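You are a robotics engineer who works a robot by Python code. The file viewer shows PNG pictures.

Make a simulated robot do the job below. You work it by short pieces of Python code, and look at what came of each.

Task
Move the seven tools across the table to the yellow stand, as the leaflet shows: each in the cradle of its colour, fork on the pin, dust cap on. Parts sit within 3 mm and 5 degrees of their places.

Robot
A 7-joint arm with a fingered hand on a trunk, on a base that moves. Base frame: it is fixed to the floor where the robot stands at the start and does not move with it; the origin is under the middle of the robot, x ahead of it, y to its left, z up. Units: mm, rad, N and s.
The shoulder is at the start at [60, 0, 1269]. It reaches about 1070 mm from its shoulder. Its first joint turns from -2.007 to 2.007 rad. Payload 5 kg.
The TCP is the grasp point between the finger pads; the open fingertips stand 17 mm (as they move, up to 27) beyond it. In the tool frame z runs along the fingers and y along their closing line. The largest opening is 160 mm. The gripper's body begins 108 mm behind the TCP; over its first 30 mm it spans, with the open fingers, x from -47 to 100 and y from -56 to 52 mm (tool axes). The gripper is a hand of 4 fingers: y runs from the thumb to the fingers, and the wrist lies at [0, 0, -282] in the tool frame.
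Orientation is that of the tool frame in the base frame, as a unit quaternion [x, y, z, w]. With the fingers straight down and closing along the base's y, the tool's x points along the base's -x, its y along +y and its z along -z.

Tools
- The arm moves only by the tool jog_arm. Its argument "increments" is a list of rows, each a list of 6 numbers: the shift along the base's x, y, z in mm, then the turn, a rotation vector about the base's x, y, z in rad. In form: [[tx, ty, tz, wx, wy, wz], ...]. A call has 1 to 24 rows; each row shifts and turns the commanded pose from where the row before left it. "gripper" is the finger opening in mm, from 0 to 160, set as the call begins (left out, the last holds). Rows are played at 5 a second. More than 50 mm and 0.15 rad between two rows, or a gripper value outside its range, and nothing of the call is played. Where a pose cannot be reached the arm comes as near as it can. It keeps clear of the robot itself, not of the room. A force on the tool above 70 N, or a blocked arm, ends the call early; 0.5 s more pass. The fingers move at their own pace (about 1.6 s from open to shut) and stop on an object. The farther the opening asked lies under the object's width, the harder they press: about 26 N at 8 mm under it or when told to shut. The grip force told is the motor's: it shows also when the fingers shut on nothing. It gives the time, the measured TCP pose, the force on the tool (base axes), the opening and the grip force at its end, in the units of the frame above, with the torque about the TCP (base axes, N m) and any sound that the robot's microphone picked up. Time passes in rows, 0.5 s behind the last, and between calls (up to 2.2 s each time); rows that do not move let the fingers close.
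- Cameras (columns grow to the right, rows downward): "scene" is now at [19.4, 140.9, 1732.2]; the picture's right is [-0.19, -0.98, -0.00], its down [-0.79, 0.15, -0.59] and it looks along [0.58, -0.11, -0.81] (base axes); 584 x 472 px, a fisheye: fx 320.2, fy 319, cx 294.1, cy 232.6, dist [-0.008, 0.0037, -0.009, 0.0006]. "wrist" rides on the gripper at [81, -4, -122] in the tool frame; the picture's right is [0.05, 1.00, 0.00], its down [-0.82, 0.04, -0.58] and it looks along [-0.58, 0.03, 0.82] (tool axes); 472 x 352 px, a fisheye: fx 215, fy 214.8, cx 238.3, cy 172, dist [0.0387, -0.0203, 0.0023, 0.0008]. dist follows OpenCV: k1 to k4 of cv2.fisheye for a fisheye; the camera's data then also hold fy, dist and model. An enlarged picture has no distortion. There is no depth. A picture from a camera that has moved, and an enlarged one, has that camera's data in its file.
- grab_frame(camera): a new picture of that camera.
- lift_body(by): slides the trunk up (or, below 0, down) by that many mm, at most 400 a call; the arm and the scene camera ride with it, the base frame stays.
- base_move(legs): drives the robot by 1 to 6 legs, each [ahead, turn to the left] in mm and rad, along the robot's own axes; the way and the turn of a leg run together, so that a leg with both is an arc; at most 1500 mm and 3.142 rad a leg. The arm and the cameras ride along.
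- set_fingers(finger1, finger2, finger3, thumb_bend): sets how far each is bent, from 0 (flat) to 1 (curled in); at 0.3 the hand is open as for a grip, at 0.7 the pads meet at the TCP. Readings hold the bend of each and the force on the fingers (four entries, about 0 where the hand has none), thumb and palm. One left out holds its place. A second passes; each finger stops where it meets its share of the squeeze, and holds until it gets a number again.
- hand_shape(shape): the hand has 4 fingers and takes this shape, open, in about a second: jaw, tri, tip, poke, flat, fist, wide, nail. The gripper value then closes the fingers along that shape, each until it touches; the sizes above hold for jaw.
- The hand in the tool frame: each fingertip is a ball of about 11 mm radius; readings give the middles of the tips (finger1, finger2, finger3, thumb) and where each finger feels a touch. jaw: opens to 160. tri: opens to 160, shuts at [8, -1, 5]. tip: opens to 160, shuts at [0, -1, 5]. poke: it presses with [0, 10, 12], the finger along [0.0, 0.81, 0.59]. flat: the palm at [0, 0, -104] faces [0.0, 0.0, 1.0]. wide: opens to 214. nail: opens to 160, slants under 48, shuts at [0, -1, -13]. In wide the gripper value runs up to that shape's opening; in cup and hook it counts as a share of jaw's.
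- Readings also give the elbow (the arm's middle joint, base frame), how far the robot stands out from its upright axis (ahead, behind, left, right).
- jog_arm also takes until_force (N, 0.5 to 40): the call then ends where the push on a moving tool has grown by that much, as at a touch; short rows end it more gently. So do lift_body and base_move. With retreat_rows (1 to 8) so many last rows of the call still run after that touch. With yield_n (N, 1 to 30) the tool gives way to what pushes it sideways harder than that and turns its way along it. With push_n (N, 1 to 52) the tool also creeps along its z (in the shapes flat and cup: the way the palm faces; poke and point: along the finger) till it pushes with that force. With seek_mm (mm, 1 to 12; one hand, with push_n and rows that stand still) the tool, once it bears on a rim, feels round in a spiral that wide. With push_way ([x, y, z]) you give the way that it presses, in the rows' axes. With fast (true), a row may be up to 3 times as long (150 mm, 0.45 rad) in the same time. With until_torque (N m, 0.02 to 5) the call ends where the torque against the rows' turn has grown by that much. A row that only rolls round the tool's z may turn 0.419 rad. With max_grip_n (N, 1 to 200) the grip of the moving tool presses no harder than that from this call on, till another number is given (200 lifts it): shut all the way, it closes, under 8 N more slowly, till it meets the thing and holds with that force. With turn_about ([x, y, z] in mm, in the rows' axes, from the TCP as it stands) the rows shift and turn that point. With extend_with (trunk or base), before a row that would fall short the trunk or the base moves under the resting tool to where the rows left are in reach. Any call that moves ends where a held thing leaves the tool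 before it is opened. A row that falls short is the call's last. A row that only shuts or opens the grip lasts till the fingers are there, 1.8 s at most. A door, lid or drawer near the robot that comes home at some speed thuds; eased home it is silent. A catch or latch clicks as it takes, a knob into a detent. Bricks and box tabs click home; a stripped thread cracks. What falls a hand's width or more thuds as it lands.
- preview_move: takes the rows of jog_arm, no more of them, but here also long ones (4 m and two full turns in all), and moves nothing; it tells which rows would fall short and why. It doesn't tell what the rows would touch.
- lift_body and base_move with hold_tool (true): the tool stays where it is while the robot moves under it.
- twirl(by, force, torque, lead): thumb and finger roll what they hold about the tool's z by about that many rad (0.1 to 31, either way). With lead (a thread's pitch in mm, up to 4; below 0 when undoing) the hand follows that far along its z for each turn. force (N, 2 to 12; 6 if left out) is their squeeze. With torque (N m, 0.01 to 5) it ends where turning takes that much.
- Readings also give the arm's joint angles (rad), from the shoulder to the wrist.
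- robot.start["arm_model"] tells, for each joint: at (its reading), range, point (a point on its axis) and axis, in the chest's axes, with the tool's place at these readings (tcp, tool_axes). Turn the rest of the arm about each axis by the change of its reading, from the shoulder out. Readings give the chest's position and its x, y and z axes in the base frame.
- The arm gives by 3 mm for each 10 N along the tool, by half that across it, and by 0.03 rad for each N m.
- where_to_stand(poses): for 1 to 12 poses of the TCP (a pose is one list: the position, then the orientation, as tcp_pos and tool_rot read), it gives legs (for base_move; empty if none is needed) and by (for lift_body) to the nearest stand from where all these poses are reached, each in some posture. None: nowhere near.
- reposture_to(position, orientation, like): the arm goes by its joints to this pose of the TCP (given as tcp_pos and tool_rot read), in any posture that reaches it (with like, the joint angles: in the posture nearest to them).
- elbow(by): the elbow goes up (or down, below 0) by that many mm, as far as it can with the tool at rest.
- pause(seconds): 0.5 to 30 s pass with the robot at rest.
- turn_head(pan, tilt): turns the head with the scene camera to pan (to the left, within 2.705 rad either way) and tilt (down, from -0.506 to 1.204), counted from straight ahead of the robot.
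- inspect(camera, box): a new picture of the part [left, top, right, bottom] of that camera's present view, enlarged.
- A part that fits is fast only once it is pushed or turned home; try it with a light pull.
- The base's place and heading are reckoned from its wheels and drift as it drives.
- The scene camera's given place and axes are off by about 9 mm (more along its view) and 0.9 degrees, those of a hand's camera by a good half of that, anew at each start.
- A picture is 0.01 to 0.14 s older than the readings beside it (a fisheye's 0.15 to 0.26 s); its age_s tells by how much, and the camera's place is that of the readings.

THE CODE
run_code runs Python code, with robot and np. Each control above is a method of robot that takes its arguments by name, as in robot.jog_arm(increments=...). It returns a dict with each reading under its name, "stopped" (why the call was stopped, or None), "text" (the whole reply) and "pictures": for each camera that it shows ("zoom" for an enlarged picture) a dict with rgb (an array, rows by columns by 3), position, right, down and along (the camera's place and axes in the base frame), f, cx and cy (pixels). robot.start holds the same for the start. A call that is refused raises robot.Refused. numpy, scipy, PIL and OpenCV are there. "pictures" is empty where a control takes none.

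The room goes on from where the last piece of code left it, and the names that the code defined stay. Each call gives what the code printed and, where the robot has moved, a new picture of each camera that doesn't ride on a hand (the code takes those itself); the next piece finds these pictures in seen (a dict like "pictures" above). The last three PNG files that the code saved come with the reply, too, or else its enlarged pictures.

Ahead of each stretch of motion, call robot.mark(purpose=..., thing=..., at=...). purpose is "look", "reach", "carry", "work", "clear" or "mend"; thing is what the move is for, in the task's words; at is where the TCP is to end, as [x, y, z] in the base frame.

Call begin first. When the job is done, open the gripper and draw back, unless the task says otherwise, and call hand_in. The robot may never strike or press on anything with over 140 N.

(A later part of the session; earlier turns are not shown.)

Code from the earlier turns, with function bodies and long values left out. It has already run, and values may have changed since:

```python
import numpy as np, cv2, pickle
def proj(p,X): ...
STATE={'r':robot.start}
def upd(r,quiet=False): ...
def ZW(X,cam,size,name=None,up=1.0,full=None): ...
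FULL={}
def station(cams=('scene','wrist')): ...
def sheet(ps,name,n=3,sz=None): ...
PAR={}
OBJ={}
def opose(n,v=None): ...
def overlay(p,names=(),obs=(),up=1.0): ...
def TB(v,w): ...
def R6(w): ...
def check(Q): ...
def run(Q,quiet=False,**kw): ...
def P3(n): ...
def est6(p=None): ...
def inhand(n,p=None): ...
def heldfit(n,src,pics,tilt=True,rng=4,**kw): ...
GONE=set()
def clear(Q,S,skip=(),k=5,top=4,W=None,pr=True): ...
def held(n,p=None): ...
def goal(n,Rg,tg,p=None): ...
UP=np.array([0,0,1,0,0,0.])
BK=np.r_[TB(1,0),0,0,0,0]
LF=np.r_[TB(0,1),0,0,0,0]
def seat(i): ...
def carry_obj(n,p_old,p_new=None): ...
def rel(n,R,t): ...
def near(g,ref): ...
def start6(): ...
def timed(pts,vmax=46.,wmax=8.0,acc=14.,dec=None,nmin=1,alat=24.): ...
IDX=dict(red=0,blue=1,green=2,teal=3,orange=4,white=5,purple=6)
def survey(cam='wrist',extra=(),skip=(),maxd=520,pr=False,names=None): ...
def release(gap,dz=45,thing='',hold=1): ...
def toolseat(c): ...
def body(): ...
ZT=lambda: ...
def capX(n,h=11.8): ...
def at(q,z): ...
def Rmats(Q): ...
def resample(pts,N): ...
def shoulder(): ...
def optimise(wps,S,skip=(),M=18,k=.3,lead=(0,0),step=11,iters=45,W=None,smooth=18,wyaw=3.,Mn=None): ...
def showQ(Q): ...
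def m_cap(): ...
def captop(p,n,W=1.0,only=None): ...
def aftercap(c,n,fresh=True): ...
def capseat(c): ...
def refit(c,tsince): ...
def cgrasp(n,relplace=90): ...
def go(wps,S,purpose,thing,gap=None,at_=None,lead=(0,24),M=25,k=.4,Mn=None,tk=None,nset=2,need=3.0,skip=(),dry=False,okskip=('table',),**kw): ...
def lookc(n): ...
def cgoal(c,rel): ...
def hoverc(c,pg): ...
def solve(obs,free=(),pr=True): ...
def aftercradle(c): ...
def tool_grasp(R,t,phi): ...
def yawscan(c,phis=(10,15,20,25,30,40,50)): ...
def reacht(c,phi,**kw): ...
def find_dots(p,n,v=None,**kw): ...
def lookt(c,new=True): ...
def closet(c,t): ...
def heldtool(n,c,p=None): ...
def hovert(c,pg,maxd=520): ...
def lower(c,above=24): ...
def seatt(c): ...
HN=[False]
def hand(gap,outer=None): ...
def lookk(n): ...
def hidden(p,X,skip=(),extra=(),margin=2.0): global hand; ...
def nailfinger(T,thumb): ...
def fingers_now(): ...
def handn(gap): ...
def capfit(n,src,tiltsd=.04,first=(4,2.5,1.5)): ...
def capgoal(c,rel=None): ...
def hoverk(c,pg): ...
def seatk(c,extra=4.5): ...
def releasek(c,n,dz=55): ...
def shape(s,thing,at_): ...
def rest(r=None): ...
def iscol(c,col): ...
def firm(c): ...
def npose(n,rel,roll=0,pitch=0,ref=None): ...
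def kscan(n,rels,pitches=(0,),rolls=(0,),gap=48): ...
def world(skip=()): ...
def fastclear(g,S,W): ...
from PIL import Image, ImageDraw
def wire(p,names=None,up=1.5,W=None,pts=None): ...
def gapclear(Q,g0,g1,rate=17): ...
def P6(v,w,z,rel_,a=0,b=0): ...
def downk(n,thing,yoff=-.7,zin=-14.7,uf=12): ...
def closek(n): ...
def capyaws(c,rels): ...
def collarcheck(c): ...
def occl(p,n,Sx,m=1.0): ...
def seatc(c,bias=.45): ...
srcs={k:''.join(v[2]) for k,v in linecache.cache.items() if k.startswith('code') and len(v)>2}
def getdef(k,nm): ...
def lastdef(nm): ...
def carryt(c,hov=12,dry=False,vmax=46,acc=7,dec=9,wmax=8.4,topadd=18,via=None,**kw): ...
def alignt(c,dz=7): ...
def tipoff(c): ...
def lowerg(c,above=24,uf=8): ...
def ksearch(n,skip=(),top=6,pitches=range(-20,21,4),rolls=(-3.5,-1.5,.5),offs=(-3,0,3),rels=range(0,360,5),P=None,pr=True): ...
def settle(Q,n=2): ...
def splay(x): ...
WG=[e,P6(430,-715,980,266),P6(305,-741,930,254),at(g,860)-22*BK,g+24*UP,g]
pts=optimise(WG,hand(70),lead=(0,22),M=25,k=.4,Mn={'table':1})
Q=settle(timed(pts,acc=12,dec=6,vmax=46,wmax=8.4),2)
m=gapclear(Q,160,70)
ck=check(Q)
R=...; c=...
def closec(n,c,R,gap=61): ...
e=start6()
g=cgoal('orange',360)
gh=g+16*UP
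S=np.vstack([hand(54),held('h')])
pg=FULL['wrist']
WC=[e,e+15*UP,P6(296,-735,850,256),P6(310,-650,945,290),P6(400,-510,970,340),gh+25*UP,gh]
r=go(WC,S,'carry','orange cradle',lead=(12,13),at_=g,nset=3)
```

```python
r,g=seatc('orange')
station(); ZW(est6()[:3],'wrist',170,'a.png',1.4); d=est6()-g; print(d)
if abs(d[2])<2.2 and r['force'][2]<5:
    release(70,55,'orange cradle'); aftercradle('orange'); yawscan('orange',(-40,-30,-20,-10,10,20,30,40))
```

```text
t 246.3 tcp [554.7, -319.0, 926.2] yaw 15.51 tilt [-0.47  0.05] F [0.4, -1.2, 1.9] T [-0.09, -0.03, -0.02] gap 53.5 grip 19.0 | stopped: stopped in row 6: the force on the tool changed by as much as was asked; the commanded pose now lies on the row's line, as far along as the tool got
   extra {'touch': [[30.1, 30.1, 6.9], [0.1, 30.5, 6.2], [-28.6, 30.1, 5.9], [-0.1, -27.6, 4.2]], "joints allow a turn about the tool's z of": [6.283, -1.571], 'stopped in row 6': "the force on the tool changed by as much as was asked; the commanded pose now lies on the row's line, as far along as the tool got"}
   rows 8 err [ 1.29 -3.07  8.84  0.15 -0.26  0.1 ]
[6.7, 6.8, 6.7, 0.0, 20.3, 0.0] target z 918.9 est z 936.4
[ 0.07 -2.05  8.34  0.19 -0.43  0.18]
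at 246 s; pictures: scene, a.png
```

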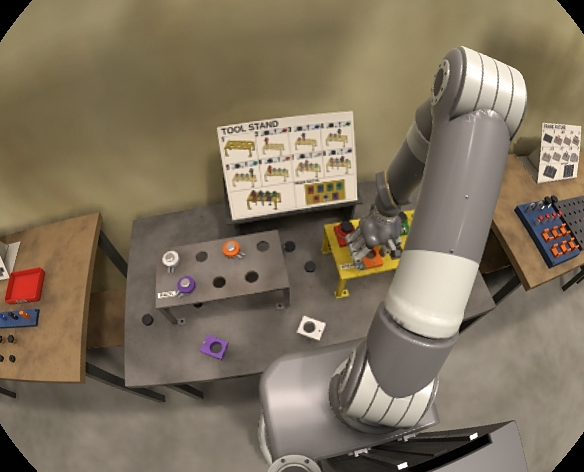

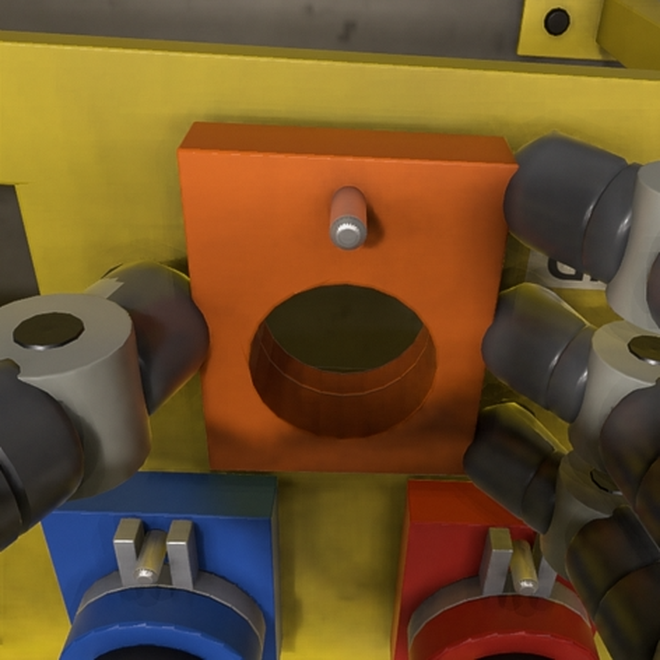

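```python
hoverc('orange',pg); rel('h',*seat(4))
```

```text
st_wrist_246.3 [ 0.23  1.17 -0.22  0.02 -0.06 -0.1 ] +- [0.05 0.06 0.03 0.01 0.02 0.01]
    [('c_blue', 71, 0.28), ('c_white', 177, 0.19), ('c_teal', 43, 0.16), ('k_B', 37, 0.13), ('k_D', 58, 0.21), ('k_E', 62, 0.2), ('stand', 157, 0.34), ('stand', 13, 0.12), ('stand', 24, 0.14)]
Traceback (most recent call last):
  File "code150", line 1, in <module>
    hoverc('orange',pg); rel('h',*seat(4))
    ~~~~~~^^^^^^^^^^^^^
  File "code73", line 4, in hoverc
    ph=ZW(P3('h'),'wrist',170); ob=heldfit('h','h',[ph]); t,R=inhand('h'); print('   block centre in hand',t+R@[7,0,0],len(ob[0]['K']))
                                   ~~~~~~~^^^^^^^^^^^^^^
  File "code31", line 7, in heldfit
    PAR[n][:]=obs[0]['v']; SD=BA(obs,free=lambda m:m==n,it=3); pv(n,SD); return obs
              ~~~^^^
IndexError: list index out of range
at 246 s; pictures: 938_zoom.png, 939_zoom.png, 940_zoom.png
```

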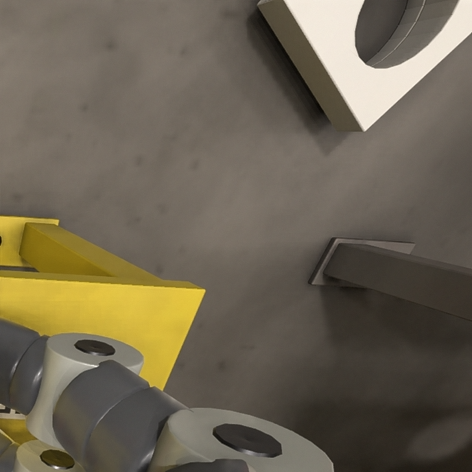

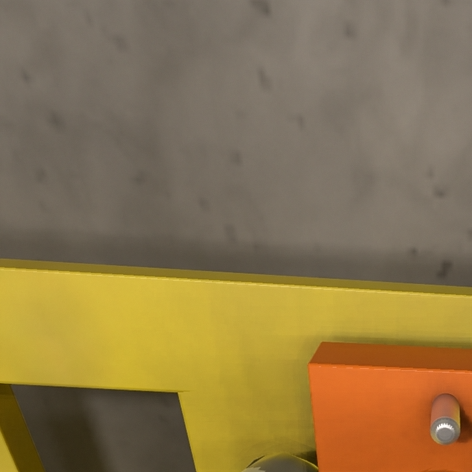

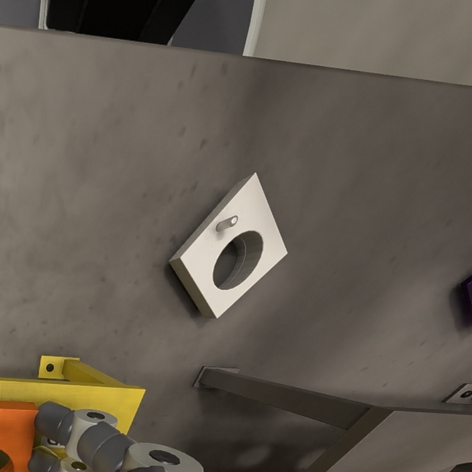

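```python
R,t=seat(4); PAR['h'][:3]=t+[0,0,8]; PAR['h'][3:5]=0; PAR['h'][5]=np.arctan2(R[1,0],R[0,0])%(2*np.pi)
ph=ZW(P3('h'),'wrist',170); ob=heldfit('h','h',[ph]); t_,R_=inhand('h'); print('   block centre in hand',t_+R_@[7,0,0],len(ob[0]['K'])); rel('h',*seat(4))
print('goal-est',goal('h',*seat(4))-est6())
p1=ZW(seat(5)[1]+[0,0,-16],'wrist',110); p2=ZW(np.r_[TB(406,-400),901],'wrist',110)
sheet([overlay(p1,['stand'],[],1.3),overlay(p2,['stand'],[],1.3)],'a.png',2,614); overlay(ph,['stand'],ob,1.5).save('b.png')
```

```text
h [ 560.01 -314.56  926.33   -1.21   -0.47  195.54] +- [0.07 0.04 0.12 0.24 0.13 0.09]
   block centre in hand [0.48 0.62 0.76] 155
h off [-0.63  0.73  8.61] rot [1.29 0.13 0.09]
goal-est [-0.8   0.53 -8.61 -0.09  1.21  0.47]
at 246 s; pictures: a.png, b.png
```

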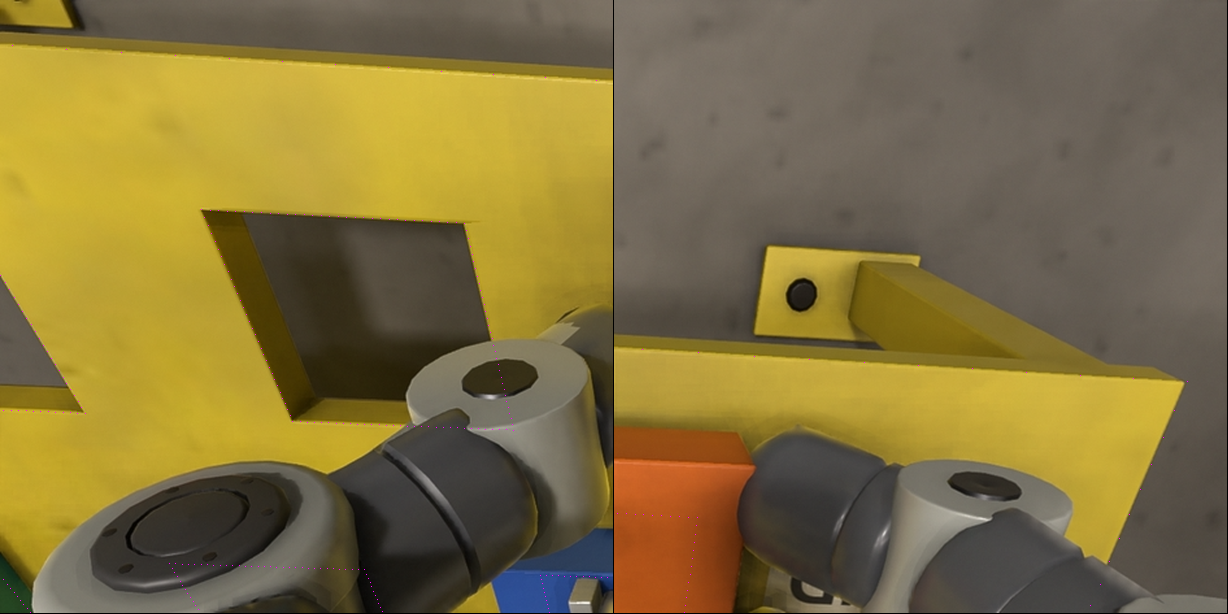

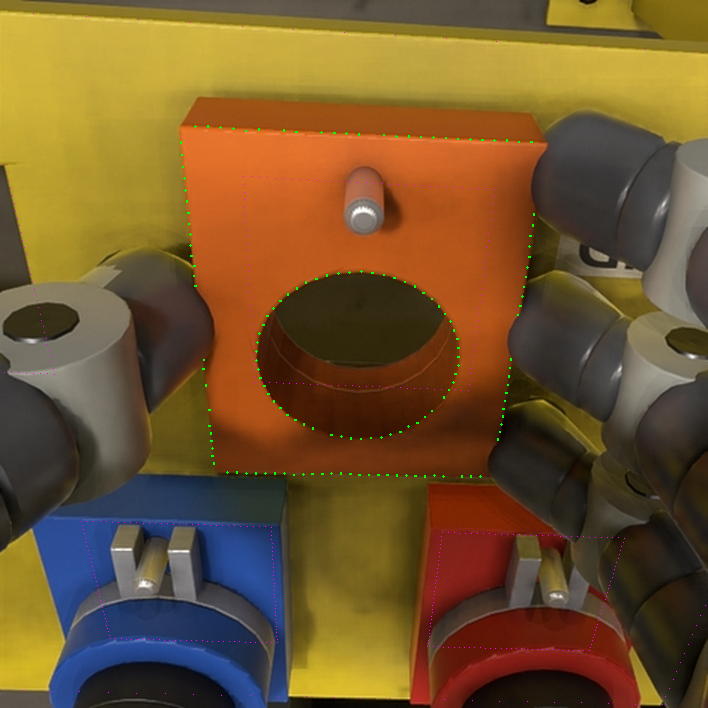

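```python
e=est6(); g=goal('h',*seat(4)); d=g-e; d[:2]+=(.25*BK+.3*LF)[:2]; d[4:]*=.4; print(d)
robot.mark(purpose='mend',thing='orange cradle',at=[float(x) for x in g[:3]])
Q=[e,e+np.r_[d[:2]*.4,1.4,d[3:]*.5],e+np.r_[d[:2],1.4,d[3:]]]
for z in(.2,-1.3,-3,-5,-7,-8.8,-10.3): Q.append(e+np.r_[d[:2],z,d[3:]])
r=run(np.array(Q),until_force=7); station(); print(est6()-g); ZW(est6()[:3],'wrist',170,'a.png',1.4);
```

```text
[-0.64  0.89 -8.61 -0.09  0.48  0.19]
t 248.2 tcp [554.1, -317.7, 924.9] yaw 15.51 tilt [-0.46  0.86] F [0.9, -0.1, -0.3] T [-0.02, -0.05, -0.01] gap 53.5 grip 19.2 | stopped: stopped in row 6: the force on the tool changed by as much as was asked; the commanded pose now lies on the row's line, as far along as the tool got
   extra {'touch': [[29.9, 30.0, 6.7], [0.4, 30.2, 7.1], [-29.7, 29.6, 5.8], [0.6, -27.6, 4.3]], "joints allow a turn about the tool's z of": [6.283, -1.571], 'stopped in row 6': "the force on the tool changed by as much as was asked; the commanded pose now lies on the row's line, as far along as the tool got"}
   rows 9 err [ 0.84 -1.68  8.12  0.15  0.47 -0.21]
[-0.44  0.58  8.06  0.12 -0.25 -0.33]
at 248 s; pictures: scene, a.png
```

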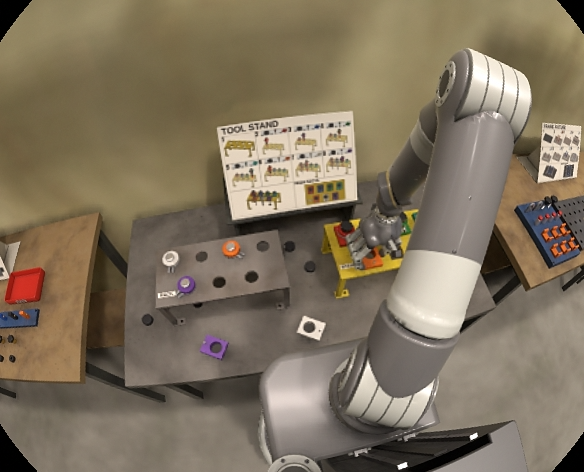

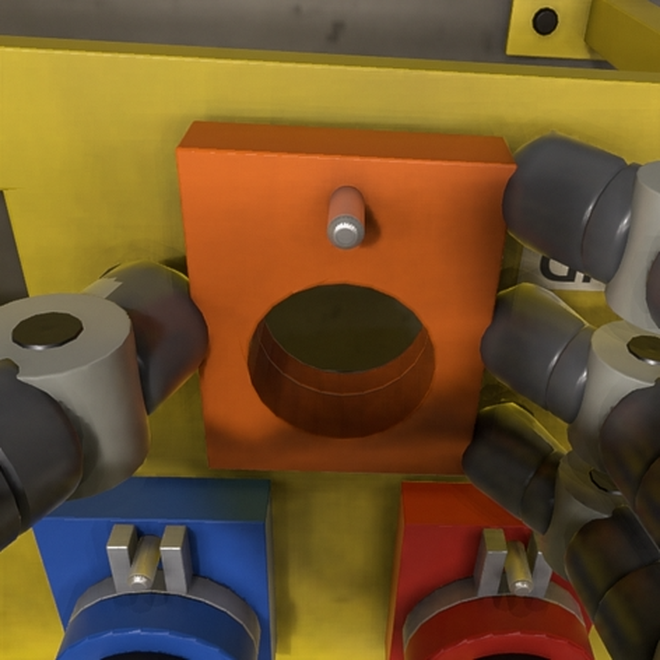

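```python
def remeasure(c):
    i=IDX[c]; so=survey(extra=[held('h')+[0,0,0,2]]); solve(so)
    ph=ZW(P3('h'),'wrist',170); ob=heldfit('h','h',[ph]); t_,R_=inhand('h'); print('   block centre in hand',t_+R_@[7,0,0],len(ob[0]['K'])); rel('h',*seat(i))
    R,t=seat(i); Rh,th=opose('h'); print('spigot bottom off',(R.T@(th-24*Rh[:,2]-t+[0,0,16])).round(2)); print('goal-est',goal('h',*seat(i))-est6()); return ph,ob,so
ph,ob,so=remeasure('orange')
print(STATE['r']['text'][:700])
print(lastdef('seat'))
```

```text
st_wrist_248.2 [ 0.38 -0.18 -0.31  0.06 -0.01 -0.03] +- [0.05 0.06 0.03 0.01 0.01 0.01]
    [('c_blue', 74, 0.25), ('c_white', 183, 0.18), ('c_teal', 45, 0.14), ('k_B', 26, 0.13), ('k_D', 67, 0.25), ('k_E', 57, 0.16), ('stand', 155, 0.31), ('stand', 26, 0.12), ('stand', 16, 0.1)]
h [ 559.2  -313.82  925.53    0.19   -0.19  195.48] +- [0.07 0.04 0.12 0.23 0.14 0.09]
   block centre in hand [0.53 0.32 0.77] 158
h off [-0.05 -0.19  7.8 ] rot [-0.13  0.24  0.03]
spigot bottom off [-0.15 -0.25 -0.2 ]
goal-est [ 0.   -0.19 -7.78 -0.03 -0.19  0.19]
t: 248.2
tcp_pos: [554.1, -317.7, 924.9]
tool_rot: [-0.135, 0.991, 0.008, -0.003]
force: [0.9, -0.1, -0.3]
ft_torque: [-0.02, -0.05, -0.01]
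finger_gap: 53.5
grip_force: 19.2
shape: jaw
bend: [0.56, 0.56, 0.56, 0.57]
finger forces: [6.5, 6.7, 6.5, 0.0, 20.3, 0.1]
fingertips: [[30.4, 37.8, 6.4], [0.0, 38.2, 5.8], [-30.2, 38.1, 6.2], [-0.1, -38.3, 4.1]]
touch: [[29.9, 30.0, 6.7], [0.4, 30.2, 7.1], [-29.7, 29.6, 5.8], [0.6, -27.6, 4.3]]
joint angles: [0.565, 0.628, 0.164, 2.15, -0.335, 0.452, -1.929]
elbow: [373.6, -319.3, 1559.1]
joints allow a turn about the tool's z of: [6.283, -1.571]
trunk travel left (down, up): [-878.0, 112.0]
robot x, y, heading: [67.8, -265.5, 0.256]
stands out: [517.0,
None
at 248 s; pictures: 956_zoom.png, 957_zoom.png, 958_zoom.png
```

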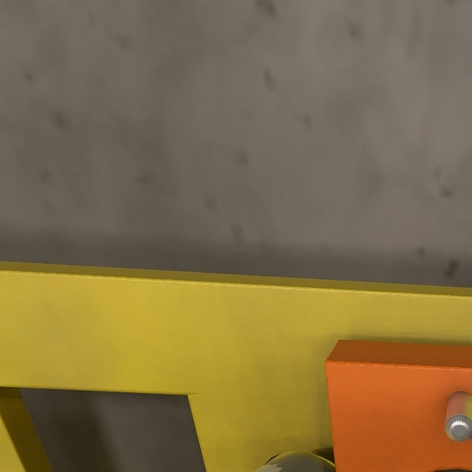

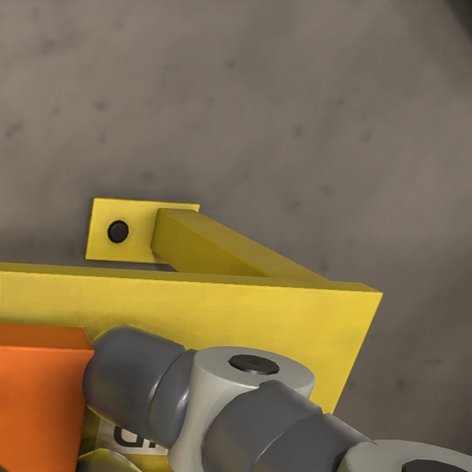

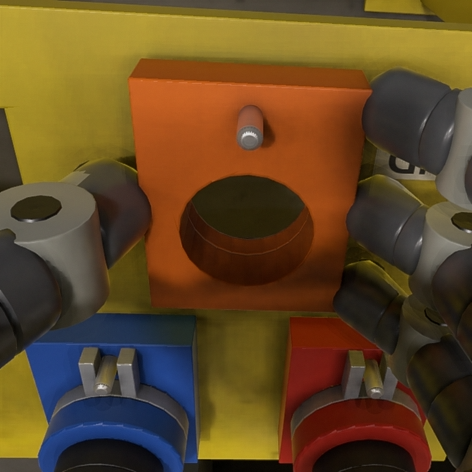

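```python
def marks(p,X,up=1.3,col=(255,0,255),im=None):
    im=im or Image.fromarray(p['rgb']).resize((int(p['rgb'].shape[1]*up),int(p['rgb'].shape[0]*up)),Image.BICUBIC); d=ImageDraw.Draw(im)
    for u,v in proj(p,np.atleast_2d(X)): x,y=(u+.5)*up-.5,(v+.5)*up-.5; d.ellipse([x-1,y-1,x+1,y+1],fill=col)
    return im
def sq(R,t,x0,x1,y0,y1,z,st=1.5):
    xs=np.arange(x0,x1+.01,st); ys=np.arange(y0,y1+.01,st); P=[(x,y,z) for x in xs for y in(y0,y1)]+[(x,y,z) for y in ys for x in(x0,x1)]; return np.array(P)@R.T+t
print(PAR['sd'],PAR['cd']); print([k for k in srcs if 'def seat(' in srcs[k] or 'seat=lambda' in srcs[k]])
hs=PAR['sd'][2]; R4,t4=seat(4); R5,t5=seat(5); Rh,th=opose('h'); a_,b_,w_,r_=PAR['cd']
ims=[]
p=ZW(t4+R4@[-hs,0,-26],'wrist',50); ims.append(marks(p,np.r_[sq(R4,t4,-hs,hs,-hs,hs,-26)]))
p=ZW(t5+R5@[hs,-hs,-16],'wrist',50); ims.append(marks(p,sq(R5,t5,-hs,hs,-hs,hs,-16)))
for sy in(1,-1):
    p=ZW(th+Rh@[b_,sy*w_,-5],'wrist',50); ims.append(marks(p,np.r_[sq(Rh,th,-a_,b_,-w_,w_,0),sq(Rh,th,b_,b_,-w_,w_,-16)]))
sheet(ims,'a.png',2,614)
```

```text
[ 99.82 194.86  24.5   93.99  47.94 -48.03  -0.07  -0.03] [28.72 42.83 28.76 18.87]
['code34']
at 248 s; pictures: a.png
```

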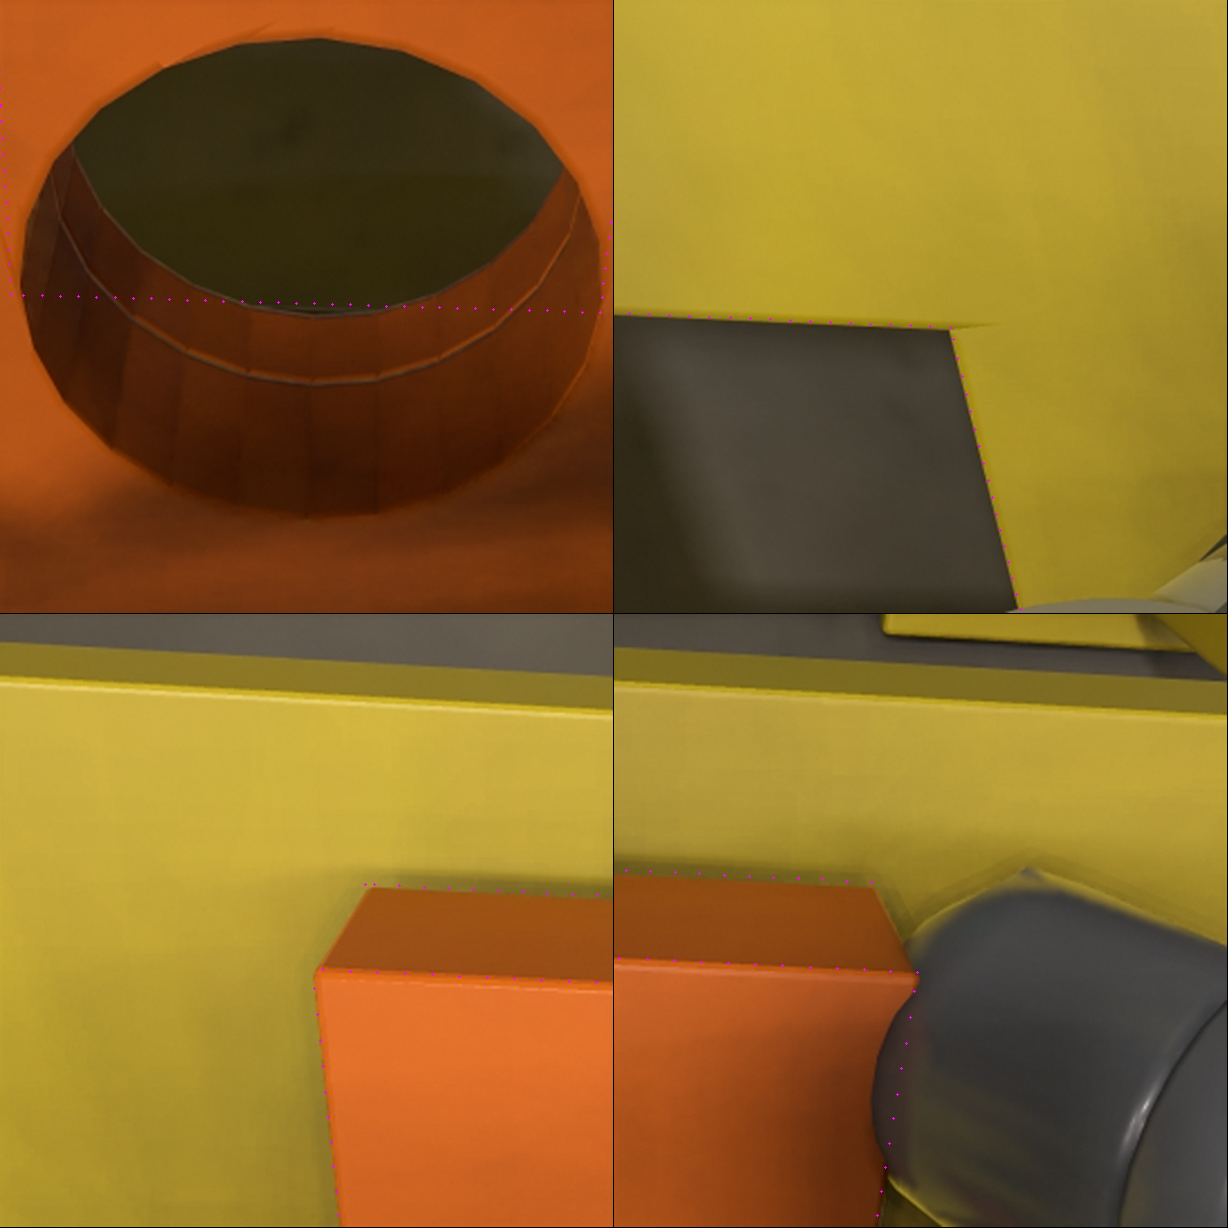

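```python
g=goal('h',*seat(4)); robot.mark(purpose='mend',thing='orange cradle',at=[float(x) for x in g[:3]])
r=upd(robot.jog_arm(increments=[[0]*6]*5,push_n=5,seek_mm=1.5)); print(r['text'][-500:])
pg=FULL['wrist']; station(); carry_obj('h',pg); ph,ob,so=remeasure('orange'); overlay(ph,[],ob,1.4).save('a.png')
```

```text
t 266.6 tcp [553.5, -318.1, 919.0] yaw 15.40 tilt [-0.45  0.75] F [-1.1, -2.2, 5.6] T [-0.07, -0.03, -0.05] gap 52.9 grip 19.2 | stopped: None
   extra {'mean force': [0.01, -1.35, 2.19], 'touch': [[30.4, 30.3, 6.0], [-0.1, 30.0, 5.6], [-29.7, 30.5, 6.9], [-0.3, -30.2, 4.2]], "joints allow a turn about the tool's z of": [6.283, -1.571], 'the tool went since the first touch': [0.2, 0.1, -0.1]}
oint angles: [0.562, 0.648, 0.162, 2.147, -0.353, 0.433, -1.899]
elbow: [379.8, -323.6, 1556.6]
joints allow a turn about the tool's z of: [6.283, -1.571]
the tool went since the first touch: [0.2, 0.1, -0.1]
trunk travel left (down, up): [-878.0, 112.0]
robot x, y, heading: [67.8, -265.5, 0.256]
stands out: [516.0, 302.0, 345.0, 345.0]
chest position: [67.1, -265.4, 1268.7]
chest axes: [[0.9675, 0.2529, 0.0003], [-0.2529, 0.9675, 0.0001], [-0.0002, -0.0002, 1.0]]
head pan, tilt: [-0.194, 0.939]
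st_wrist_266.6 [-0.64  0.72 -0.2   0.1  -0.07  0.01] +- [0.06 0.06 0.03 0.02 0.02 0.01]
    [('c_blue', 70, 0.19), ('c_white', 165, 0.17), ('c_teal', 49, 0.14), ('k_B', 22, 0.13), ('k_E', 41, 0.12), ('stand', 146, 0.35), ('stand', 15, 0.08), ('stand', 23, 0.13)]
h [ 559.3  -313.47  917.96   -0.54    0.01  195.42] +- [0.07 0.04 0.12 0.22 0.13 0.09]
   block centre in hand [0.59 0.33 0.62] 153
h off [-0.24 -0.5   0.23] rot [ 0.52 -0.15 -0.03]
spigot bottom off [-0.18 -0.29 -7.77]
goal-est [-0.1  -0.56 -0.25  0.03  0.54 -0.01]
at 267 s; pictures: scene, a.png
```

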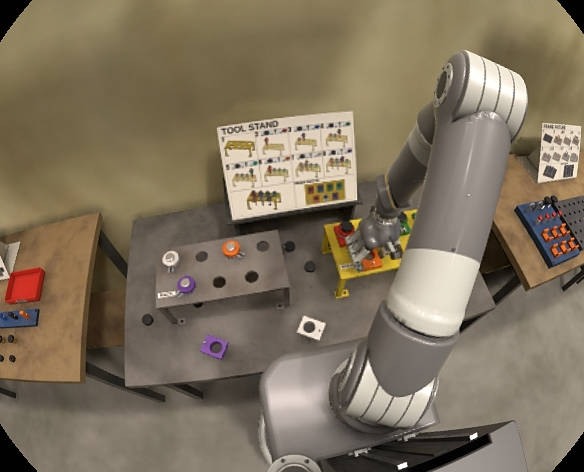

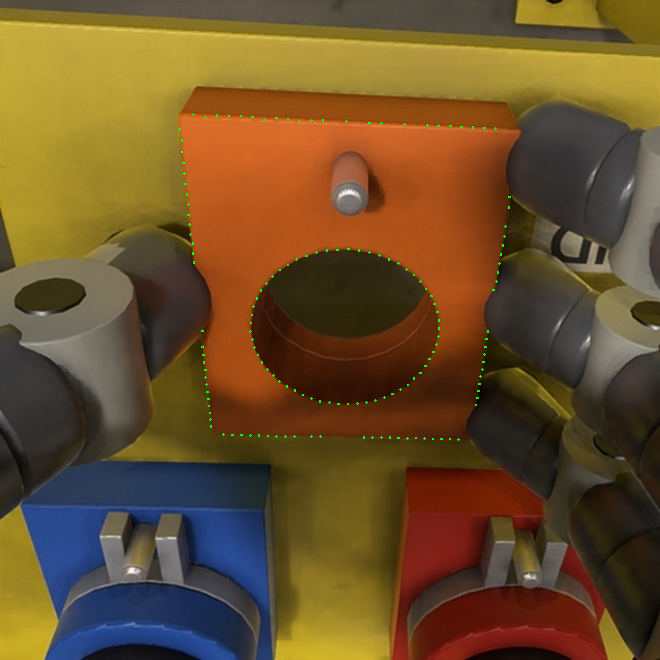

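```python
release(70,55,'orange cradle'); aftercradle('orange'); yawscan('orange',(-40,-30,-20,-10,10,20,30,40,50))
```

```text
t 269.1 tcp [553.5, -317.3, 970.9] yaw 15.40 tilt [-0.45  0.75] F [0.5, -0.1, 0.6] T [0.01, -0.02, -0.03] gap 70.0 grip 0.1 | stopped: None
   extra {"joints allow a turn about the tool's z of": [6.283, -1.571]}
   rows 7 err [-0.15 -0.36 -2.86 -0.    0.1  -0.04]
st_wrist_269.1 [-1.24  0.29 -0.06  0.07 -0.06 -0.05] +- [0.05 0.04 0.03 0.01 0.01 0.01]
    [('c_blue', 58, 0.29), ('c_white', 185, 0.16), ('t_orange', 6, 0.2), ('k_D', 65, 0.26), ('k_E', 75, 0.15), ('stand', 168, 0.28), ('stand', 44, 0.13), ('stand', 16, 0.13), ('c_orange', 181, 0.1)]
c_orange off [-0.51 -0.5  -0.09] rot [0.2  0.27 0.06]
c_orange off [-0.47 -0.49  0.03] rot [0.   0.01 0.09]
-40 190 shelf 67.5 t_red 15.9
-30 200 shelf 61.8 t_red 21.7
-20 210 shelf 57.3 t_red 28.4
-10 220 shelf 54.1 t_blue 21.7
10 240 shelf 51.7 t_blue 7.8
20 250 shelf 52.7 t_blue 5.1
30 260 shelf 56.1 c_blue 3.7
40 270 shelf 58.6 c_blue 3.8
50 280 shelf 54.9 c_blue 8.7
at 269 s; pictures: scene, a.png
```

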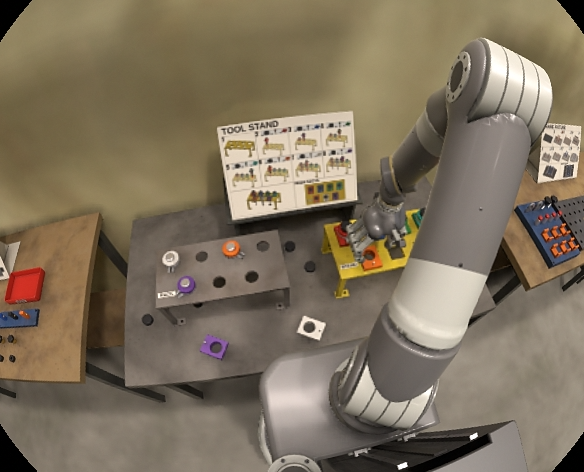

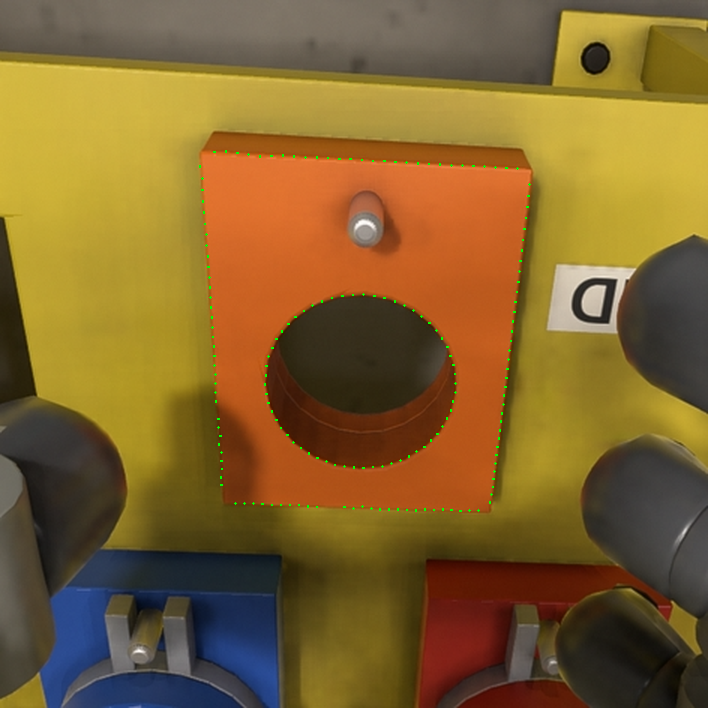

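```python
yawscan('orange',(135,140,145,150,155,160,165,170)); print(lastdef('tool_grasp')); print(lastdef('find_dots')); print(lastdef('heldtool'))
g=tool_grasp(*opose('t_orange'),155); print(g, est6())
```

```text
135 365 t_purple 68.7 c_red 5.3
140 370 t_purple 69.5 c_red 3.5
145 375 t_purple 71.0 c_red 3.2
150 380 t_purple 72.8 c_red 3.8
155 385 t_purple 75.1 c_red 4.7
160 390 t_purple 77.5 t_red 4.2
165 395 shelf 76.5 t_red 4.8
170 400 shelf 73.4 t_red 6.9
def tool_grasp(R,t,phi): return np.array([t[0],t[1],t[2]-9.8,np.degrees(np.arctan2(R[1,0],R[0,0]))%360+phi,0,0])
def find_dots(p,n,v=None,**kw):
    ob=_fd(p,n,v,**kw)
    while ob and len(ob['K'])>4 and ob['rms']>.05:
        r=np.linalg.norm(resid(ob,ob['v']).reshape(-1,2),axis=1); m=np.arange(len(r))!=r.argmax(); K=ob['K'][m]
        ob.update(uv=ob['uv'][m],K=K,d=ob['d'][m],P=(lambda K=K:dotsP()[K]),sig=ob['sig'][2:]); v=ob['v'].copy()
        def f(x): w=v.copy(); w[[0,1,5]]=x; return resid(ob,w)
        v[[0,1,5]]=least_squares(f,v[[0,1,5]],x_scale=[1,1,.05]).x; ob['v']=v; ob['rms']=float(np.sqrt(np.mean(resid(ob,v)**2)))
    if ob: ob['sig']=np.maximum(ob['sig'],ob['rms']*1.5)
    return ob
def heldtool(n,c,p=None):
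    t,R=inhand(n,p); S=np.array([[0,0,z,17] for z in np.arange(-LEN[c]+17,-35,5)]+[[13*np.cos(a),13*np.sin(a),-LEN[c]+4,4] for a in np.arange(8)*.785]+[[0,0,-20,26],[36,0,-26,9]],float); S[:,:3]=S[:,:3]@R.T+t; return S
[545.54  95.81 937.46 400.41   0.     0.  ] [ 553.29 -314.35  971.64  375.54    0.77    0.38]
at 269 s; pictures: none, as the robot has not moved
```

```python
v0=PAR['t_orange'].copy(); R,t=toolseat('orange'); zr=OBJ['t_orange'].get('zref'); PAR['t_orange'][:2]=t[:2]; PAR['t_orange'][5]=PAR['c_orange'][5]
try:
    RC=ksearch('k_C',rels=range(130,175,5),pitches=(8,10,12,14,16),rolls=(-3.5,-2,-.5),offs=(-2,0,2))
    g=npose('k_C',150,-2.5,12); gh=g+22*UP; m1=P6(520,-280,930,105,*g[4:])
    print(g, clear(np.array([gh,g]),handn(48),skip=['table','k_C'],pr=False)[:3])
    pts=optimise([m1,P6(520,-280,860,120,*g[4:]),P6(530,-286,810,140,*g[4:]),gh],handn(52),lead=(0,4),M=24,k=.5,Mn={'table':1,'k_C':8}); Q2=settle(timed(pts,acc=8,dec=6,vmax=36,wmax=7),2); showQ(Q2); c=clear(Q2,handn(48),skip=['table'],top=6); print(check(np.r_[[est6()],Q2]))
finally: PAR['t_orange'][:]=v0
```

```text
k_C
[ 596.36 -143.19  761.1   164.84   -5.52  -10.94] [('stand', (-0.5, np.float64(0.0), [30, 49, -95])), ('t_red', (9.5, np.float64(0.0), [30, 94, 6])), ('stand leg foot', (9.8, np.float64(1.0), [-30, 124, -14]))]
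18 rows [[520, -280, 930, 105], [521, -279, 929, 104], [524, -274, 924, 102], [529, -268, 915, 98], [540, -266, 892, 94], [552, -268, 860, 96], [560, -273, 836, 102], [565, -281, 822, 109], [567, -286, 811, 116], [567, -289, 802, 123], [564, -290, 796, 130], [559, -292, 792, 136], [553, -292, 788, 141], [548, -293, 786, 145], [543, -293, 784, 148], [540, -294, 783, 149], [538, -294, 783, 150], [538, -294, 783, 150], [538, -294, 783, 150]]
  clear: [('stand', (-1.7, np.float64(11.8), [30, 52, -92])), ('rack leg', (7.8, np.float64(13.6), [0, -82, -57])), ('t_red', (9.4, np.float64(14.0), [30, 94, 6])), ('k_C', (12.6, np.float64(16.0), [0, -36, -13])), ('stand leg', (13.5, np.float64(10.2), [-30, 124, -14])), ('rack', (14.4, np.float64(11.0), [-32, -39, -138]))]
every row is in reach
at 269 s; pictures: scene
```

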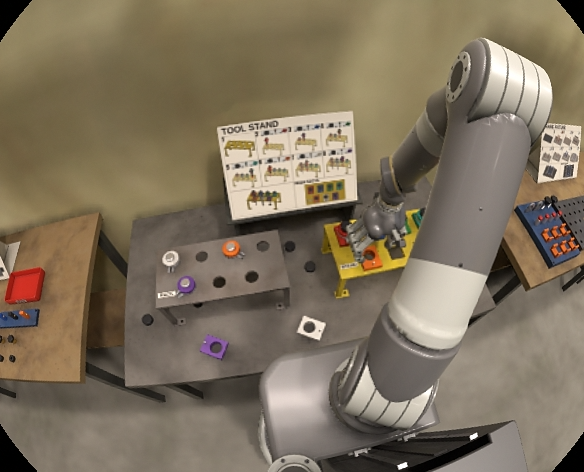

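```python
t=reacht('orange',11,tk=dict(acc=15,dec=8))
```

```text
22 rows [[453, -449, 971, 360], [454, -445, 972, 359], [457, -433, 974, 356], [462, -413, 977, 349], [468, -386, 981, 341], [475, -360, 984, 333], [481, -333, 987, 325], [488, -307, 990, 317], [495, -280, 992, 309], [501, -253, 994, 301], [508, -226, 995, 293], [514, -199, 996, 284], [521, -172, 996, 276], [528, -145, 995, 268], [535, -118, 994, 260], [541, -93, 990, 253], [546, -73, 984, 247], [550, -56, 970, 242], [552, -50, 952, 241], [552, -50, 941, 241], [552, -50, 937, 241], [552, -50, 937, 241], [552, -50, 937, 241]]
  clear: [('t_orange', (7.0, np.float64(20.0), [0, 44, 6])), ('k_D', (34.6, np.float64(3.0), [-30, 44, 6])), ('c_red', (35.1, np.float64(1.8), [-30, 44, 6])), ('t_red', (37.0, np.float64(2.8), [-30, 44, 6]))]
   every row is in reach
t 274.0 tcp [545.5, 94.9, 936.1] yaw -103.40 tilt [0.09 0.07] F [0.8, 0.0, 0.2] T [-0.01, 0.01, 0.0] gap 64.9 grip 0.0 | stopped: None
   extra {'mean force': [-0.11, -0.21, 0.05], "joints allow a turn about the tool's z of": [3.491, -4.363]}
   rows 22 err [-0.04 -0.91 -1.36  0.19  0.07 -0.09]
h [545.13  96.09 947.5   -0.04  -0.   245.54] +- [0.04 0.12 0.18 0.06 0.08 0.07]
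   n [6, 71, 25] rms [0.02, 0.1, 0.13]
tool in hand [  0.87   0.26 -10.28]
at 274 s; pictures: scene, a.png
```

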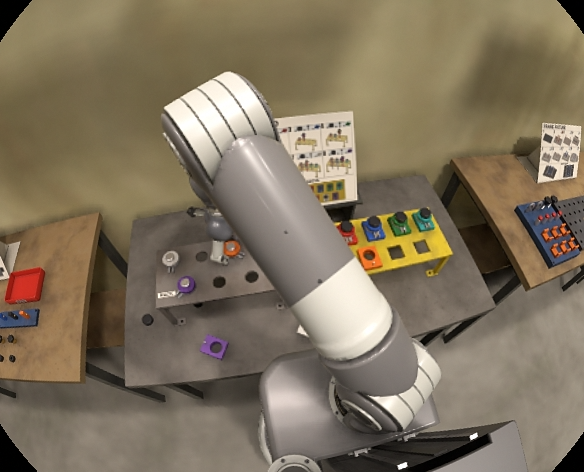

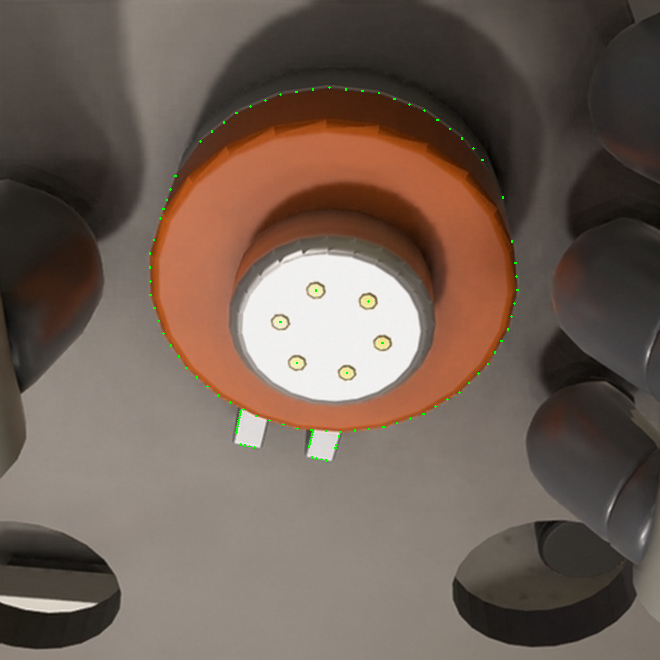

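```python
r=closet('orange',t)
if r['finger forces'][4]<15: firm('orange')
carryt('orange',dry=True,vmax=48,acc=8,dec=10)
```

```text
shift [0.52 1.08 0.58]
t 276.8 tcp [545.7, 96.5, 936.5] yaw -103.40 tilt [0.09 0.07] F [0.4, 1.5, 0.6] T [0.0, -0.02, 0.0] gap 34.0 grip 23.5 | stopped: None
   extra {'mean force': [0.48, -0.07, 0.05], 'touch': [[22.0, 8.4, 7.5], [-0.5, 26.0, 6.2], [-24.6, 14.4, 5.8], [0.7, -25.3, 4.7]], "joints allow a turn about the tool's z of": [3.491, -4.363]}
   rows 12 err [ 0.49  0.1  -1.29 -0.01 -0.   -0.01]
[3.8, 0.8, 2.5, 0.0, 5.8, 0.0]
h [544.59  95.48 946.8   -0.18  -0.07 246.43] +- [0.05 0.15 0.21 0.08 0.13 0.08]
   n [6, 38, 26] rms [0.01, 0.11, 0.15]
   in hand [ -1.89  -0.9  -10.07]
[8.1, 5.2, 7.8, 0.1, 18.0, 0.1] [0.6, 0.7, 0.7]
h [545.38  95.37 946.73   0.19   0.59 246.09] +- [0.05 0.15 0.22 0.08 0.13 0.08]
   n [6, 38, 25] rms [0.01, 0.11, 0.14]
   in hand [ -2.3    0.96 -10.89]
22 rows [[552, -48, 936, 242], [552, -48, 940, 242], [552, -48, 951, 242], [552, -48, 969, 242], [552, -48, 995, 242], [552, -48, 1029, 242], [552, -48, 1068, 242], [552, -48, 1101, 242], [550, -55, 1123, 241], [544, -80, 1131, 237], [537, -114, 1132, 233], [527, -155, 1129, 228], [517, -200, 1124, 222], [507, -245, 1119, 217], [496, -290, 1115, 211], [486, -335, 1110, 205], [477, -375, 1105, 200], [470, -407, 1102, 196], [465, -429, 1099, 193], [462, -443, 1097, 192], [461, -447, 1097, 191], [461, -447, 1097, 191], [461, -447, 1097, 191]]
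  clear: [('shelf', (67.5, np.float64(0.0), [35, 34, -14])), ('leaflet', (72.9, np.float64(0.0), [5, 50, -16])), ('t_purple', (82.0, np.float64(0.0), [5, -70, -53])), ('shelf side', (82.1, np.float64(0.0), [5, 50, -16]))]
  clear: [('c_orange', (11.8, np.float64(13.0), [-5, 11, 163])), ('rack', (16.5, np.float64(0.0), [-5, 11, 163])), ('stand', (27.8, np.float64(13.0), [-5, 11, 163])), ('t_red', (28.5, np.float64(9.6), [11, 1, 163]))]
every row is in reach
NOT RUN
at 277 s; pictures: scene, a.png
```

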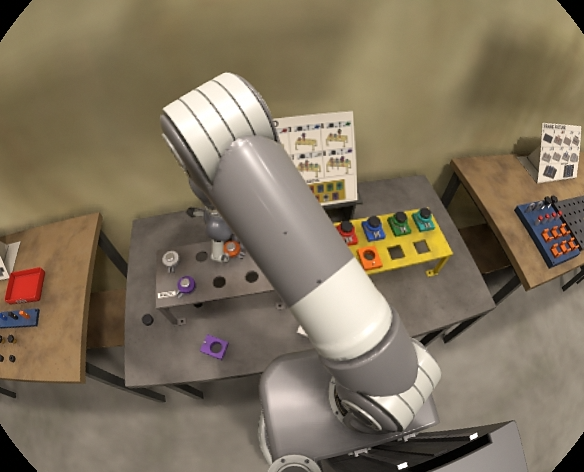

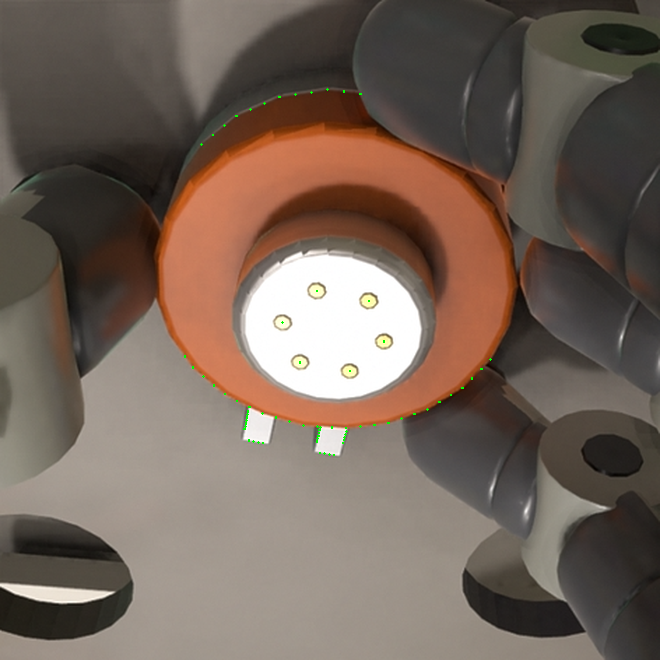

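```python
r=carryt('orange',vmax=48,acc=8,dec=10,hov=14)
if r: tipoff('orange')
```

```text
22 rows [[552, -48, 936, 242], [552, -48, 940, 242], [552, -48, 951, 242], [552, -48, 969, 242], [552, -48, 995, 242], [552, -48, 1029, 242], [552, -48, 1068, 242], [552, -48, 1101, 242], [550, -55, 1123, 241], [544, -80, 1132, 237], [537, -114, 1132, 233], [527, -155, 1129, 228], [517, -200, 1125, 222], [507, -245, 1120, 217], [497, -290, 1115, 211], [486, -335, 1111, 205], [477, -375, 1106, 200], [470, -407, 1103, 196], [465, -429, 1101, 193], [462, -443, 1099, 192], [461, -447, 1099, 191], [461, -447, 1099, 191], [461, -447, 1099, 191]]
  clear: [('shelf', (67.5, np.float64(0.0), [35, 34, -14])), ('leaflet', (72.9, np.float64(0.0), [5, 50, -16])), ('t_purple', (82.0, np.float64(0.0), [5, -70, -53])), ('shelf side', (82.1, np.float64(0.0), [5, 50, -16]))]
  clear: [('c_orange', (13.8, np.float64(13.0), [-5, 11, 163])), ('rack', (16.5, np.float64(0.0), [-5, 11, 163])), ('t_red', (29.1, np.float64(9.6), [11, 1, 163])), ('stand', (29.8, np.float64(13.0), [-5, 11, 163]))]
every row is in reach
t 281.8 tcp [560.8, -313.1, 1100.5] yaw -154.12 tilt [-0.3   0.28] F [-0.2, 0.1, -2.9] T [-0.01, 0.02, -0.02] gap 33.2 grip 25.7 | stopped: None
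   extra {'mean force': [0.33, -0.12, -3.15], 'touch': [[22.5, 7.3, 5.3], [-0.6, 27.4, 5.4], [-23.1, 16.4, 5.9], [0.8, -23.5, 3.9]], "joints allow a turn about the tool's z of": [4.363, -3.84]}
   rows 22 err [-0.44 -1.4   1.65 -0.25  0.28  0.3 ]
[11.0, 7.1, 11.9, 0.1, 22.3, 0.0]
   dropped k_E 6.6
st_wrist_281.8 [ 0.14 -0.02 -0.14  0.09  0.02 -0.07] +- [0.13 0.09 0.06 0.02 0.02 0.01]
    [('c_red', 59, 0.23), ('c_blue', 77, 0.2), ('c_teal', 55, 0.22), ('c_orange', 93, 0.11), ('c_green', 59, 0.12), ('k_B', 74, 0.15), ('k_C', 49, 0.16), ('k_D', 56, 0.19), ('k_G', 72, 0.12), ('stand', 136, 0.09), ('stand', 45, 0.08), ('stand', 25, 0.11), ('stand', 19, 0.1)]
h [ 559.75 -314.96 1111.09    1.74    1.03  195.42] +- [0.14 0.06 0.21 0.13 0.07 0.08]
   n [6, 36, 31] rms [0.02, 0.11, 0.15]
   in hand [ -2.11   1.08 -10.6 ]
c_orange off [-0.41 -0.51  0.07] rot [-0.    0.01  0.2 ]
goal-est [  -0.1     1.23 -164.02    0.23   -1.73   -1.03] adj [ 0.14 -0.02 -0.14]
tip less bore [-2.91  3.85 15.4 ]
at 282 s; pictures: scene, a.png
```

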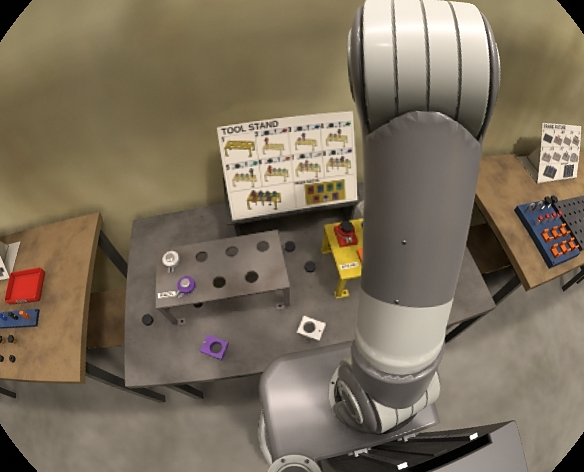

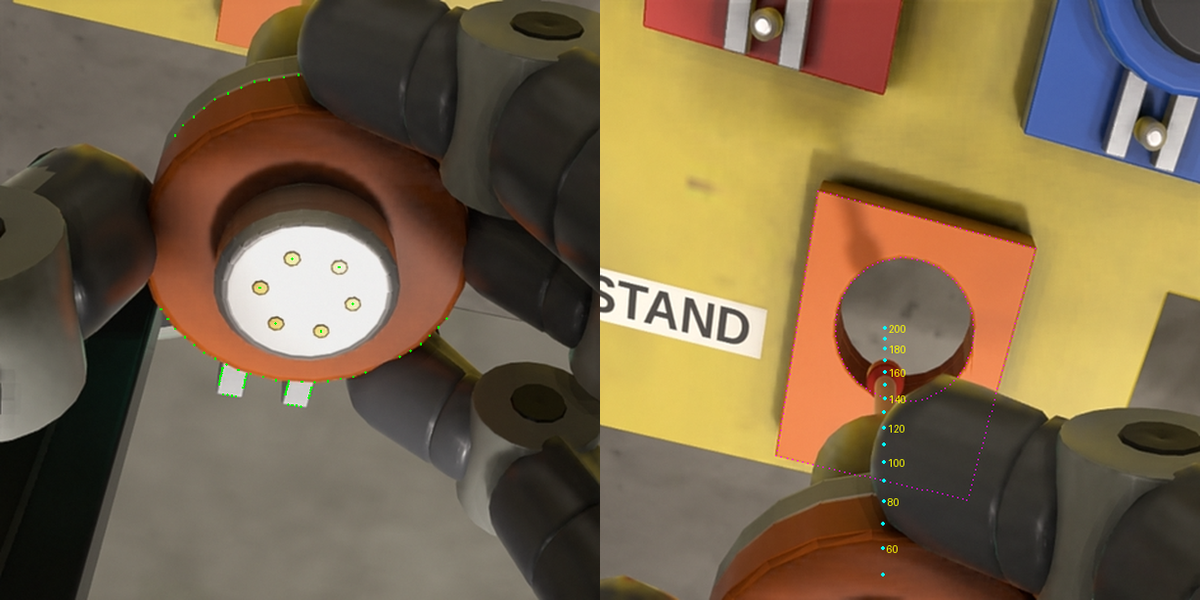

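```python
r=lower('orange')
```

```text
t 284.7 tcp [561.3, -311.5, 961.1] yaw -153.99 tilt [ 1.03 -1.41] F [0.0, -0.7, -3.4] T [0.03, -0.02, 0.0] gap 32.9 grip 25.9 | stopped: None
   extra {'mean force': [0.44, -0.1, -2.66], 'touch': [[23.4, 7.2, 5.7], [0.3, 26.9, 5.8], [-23.7, 15.5, 5.4], [-0.7, -23.2, 4.2]], "joints allow a turn about the tool's z of": [3.84, -4.538]}
   rows 14 err [ 0.28  0.26  0.62 -0.09 -0.11 -0.32]
st_wrist_284.7 [-0.62 -1.01  0.47  0.04  0.   -0.04] +- [0.06 0.05 0.04 0.01 0.01 0.01]
    [('c_red', 52, 0.15), ('c_blue', 60, 0.2), ('c_white', 146, 0.19), ('c_teal', 39, 0.25), ('c_green', 54, 0.25), ('k_E', 74, 0.2), ('k_G', 48, 0.23), ('stand', 91, 0.15), ('stand', 26, 0.07), ('stand', 16, 0.11)]
h [ 560.07 -313.21  970.91   -0.13   -0.03  195.51] +- [0.13 0.07 0.21 0.13 0.08 0.08]
   n [6, 36, 33] rms [0.02, 0.11, 0.15]
   in hand [ -1.97   1.06 -10.61]
c_orange off [-0.41 -0.51  0.07] rot [-0.    0.01  0.2 ]
goal-est [ -0.61  -0.18 -23.82   0.14   0.13   0.03] adj [-0.62 -1.01  0.47]
at 285 s; pictures: scene, a.png
```

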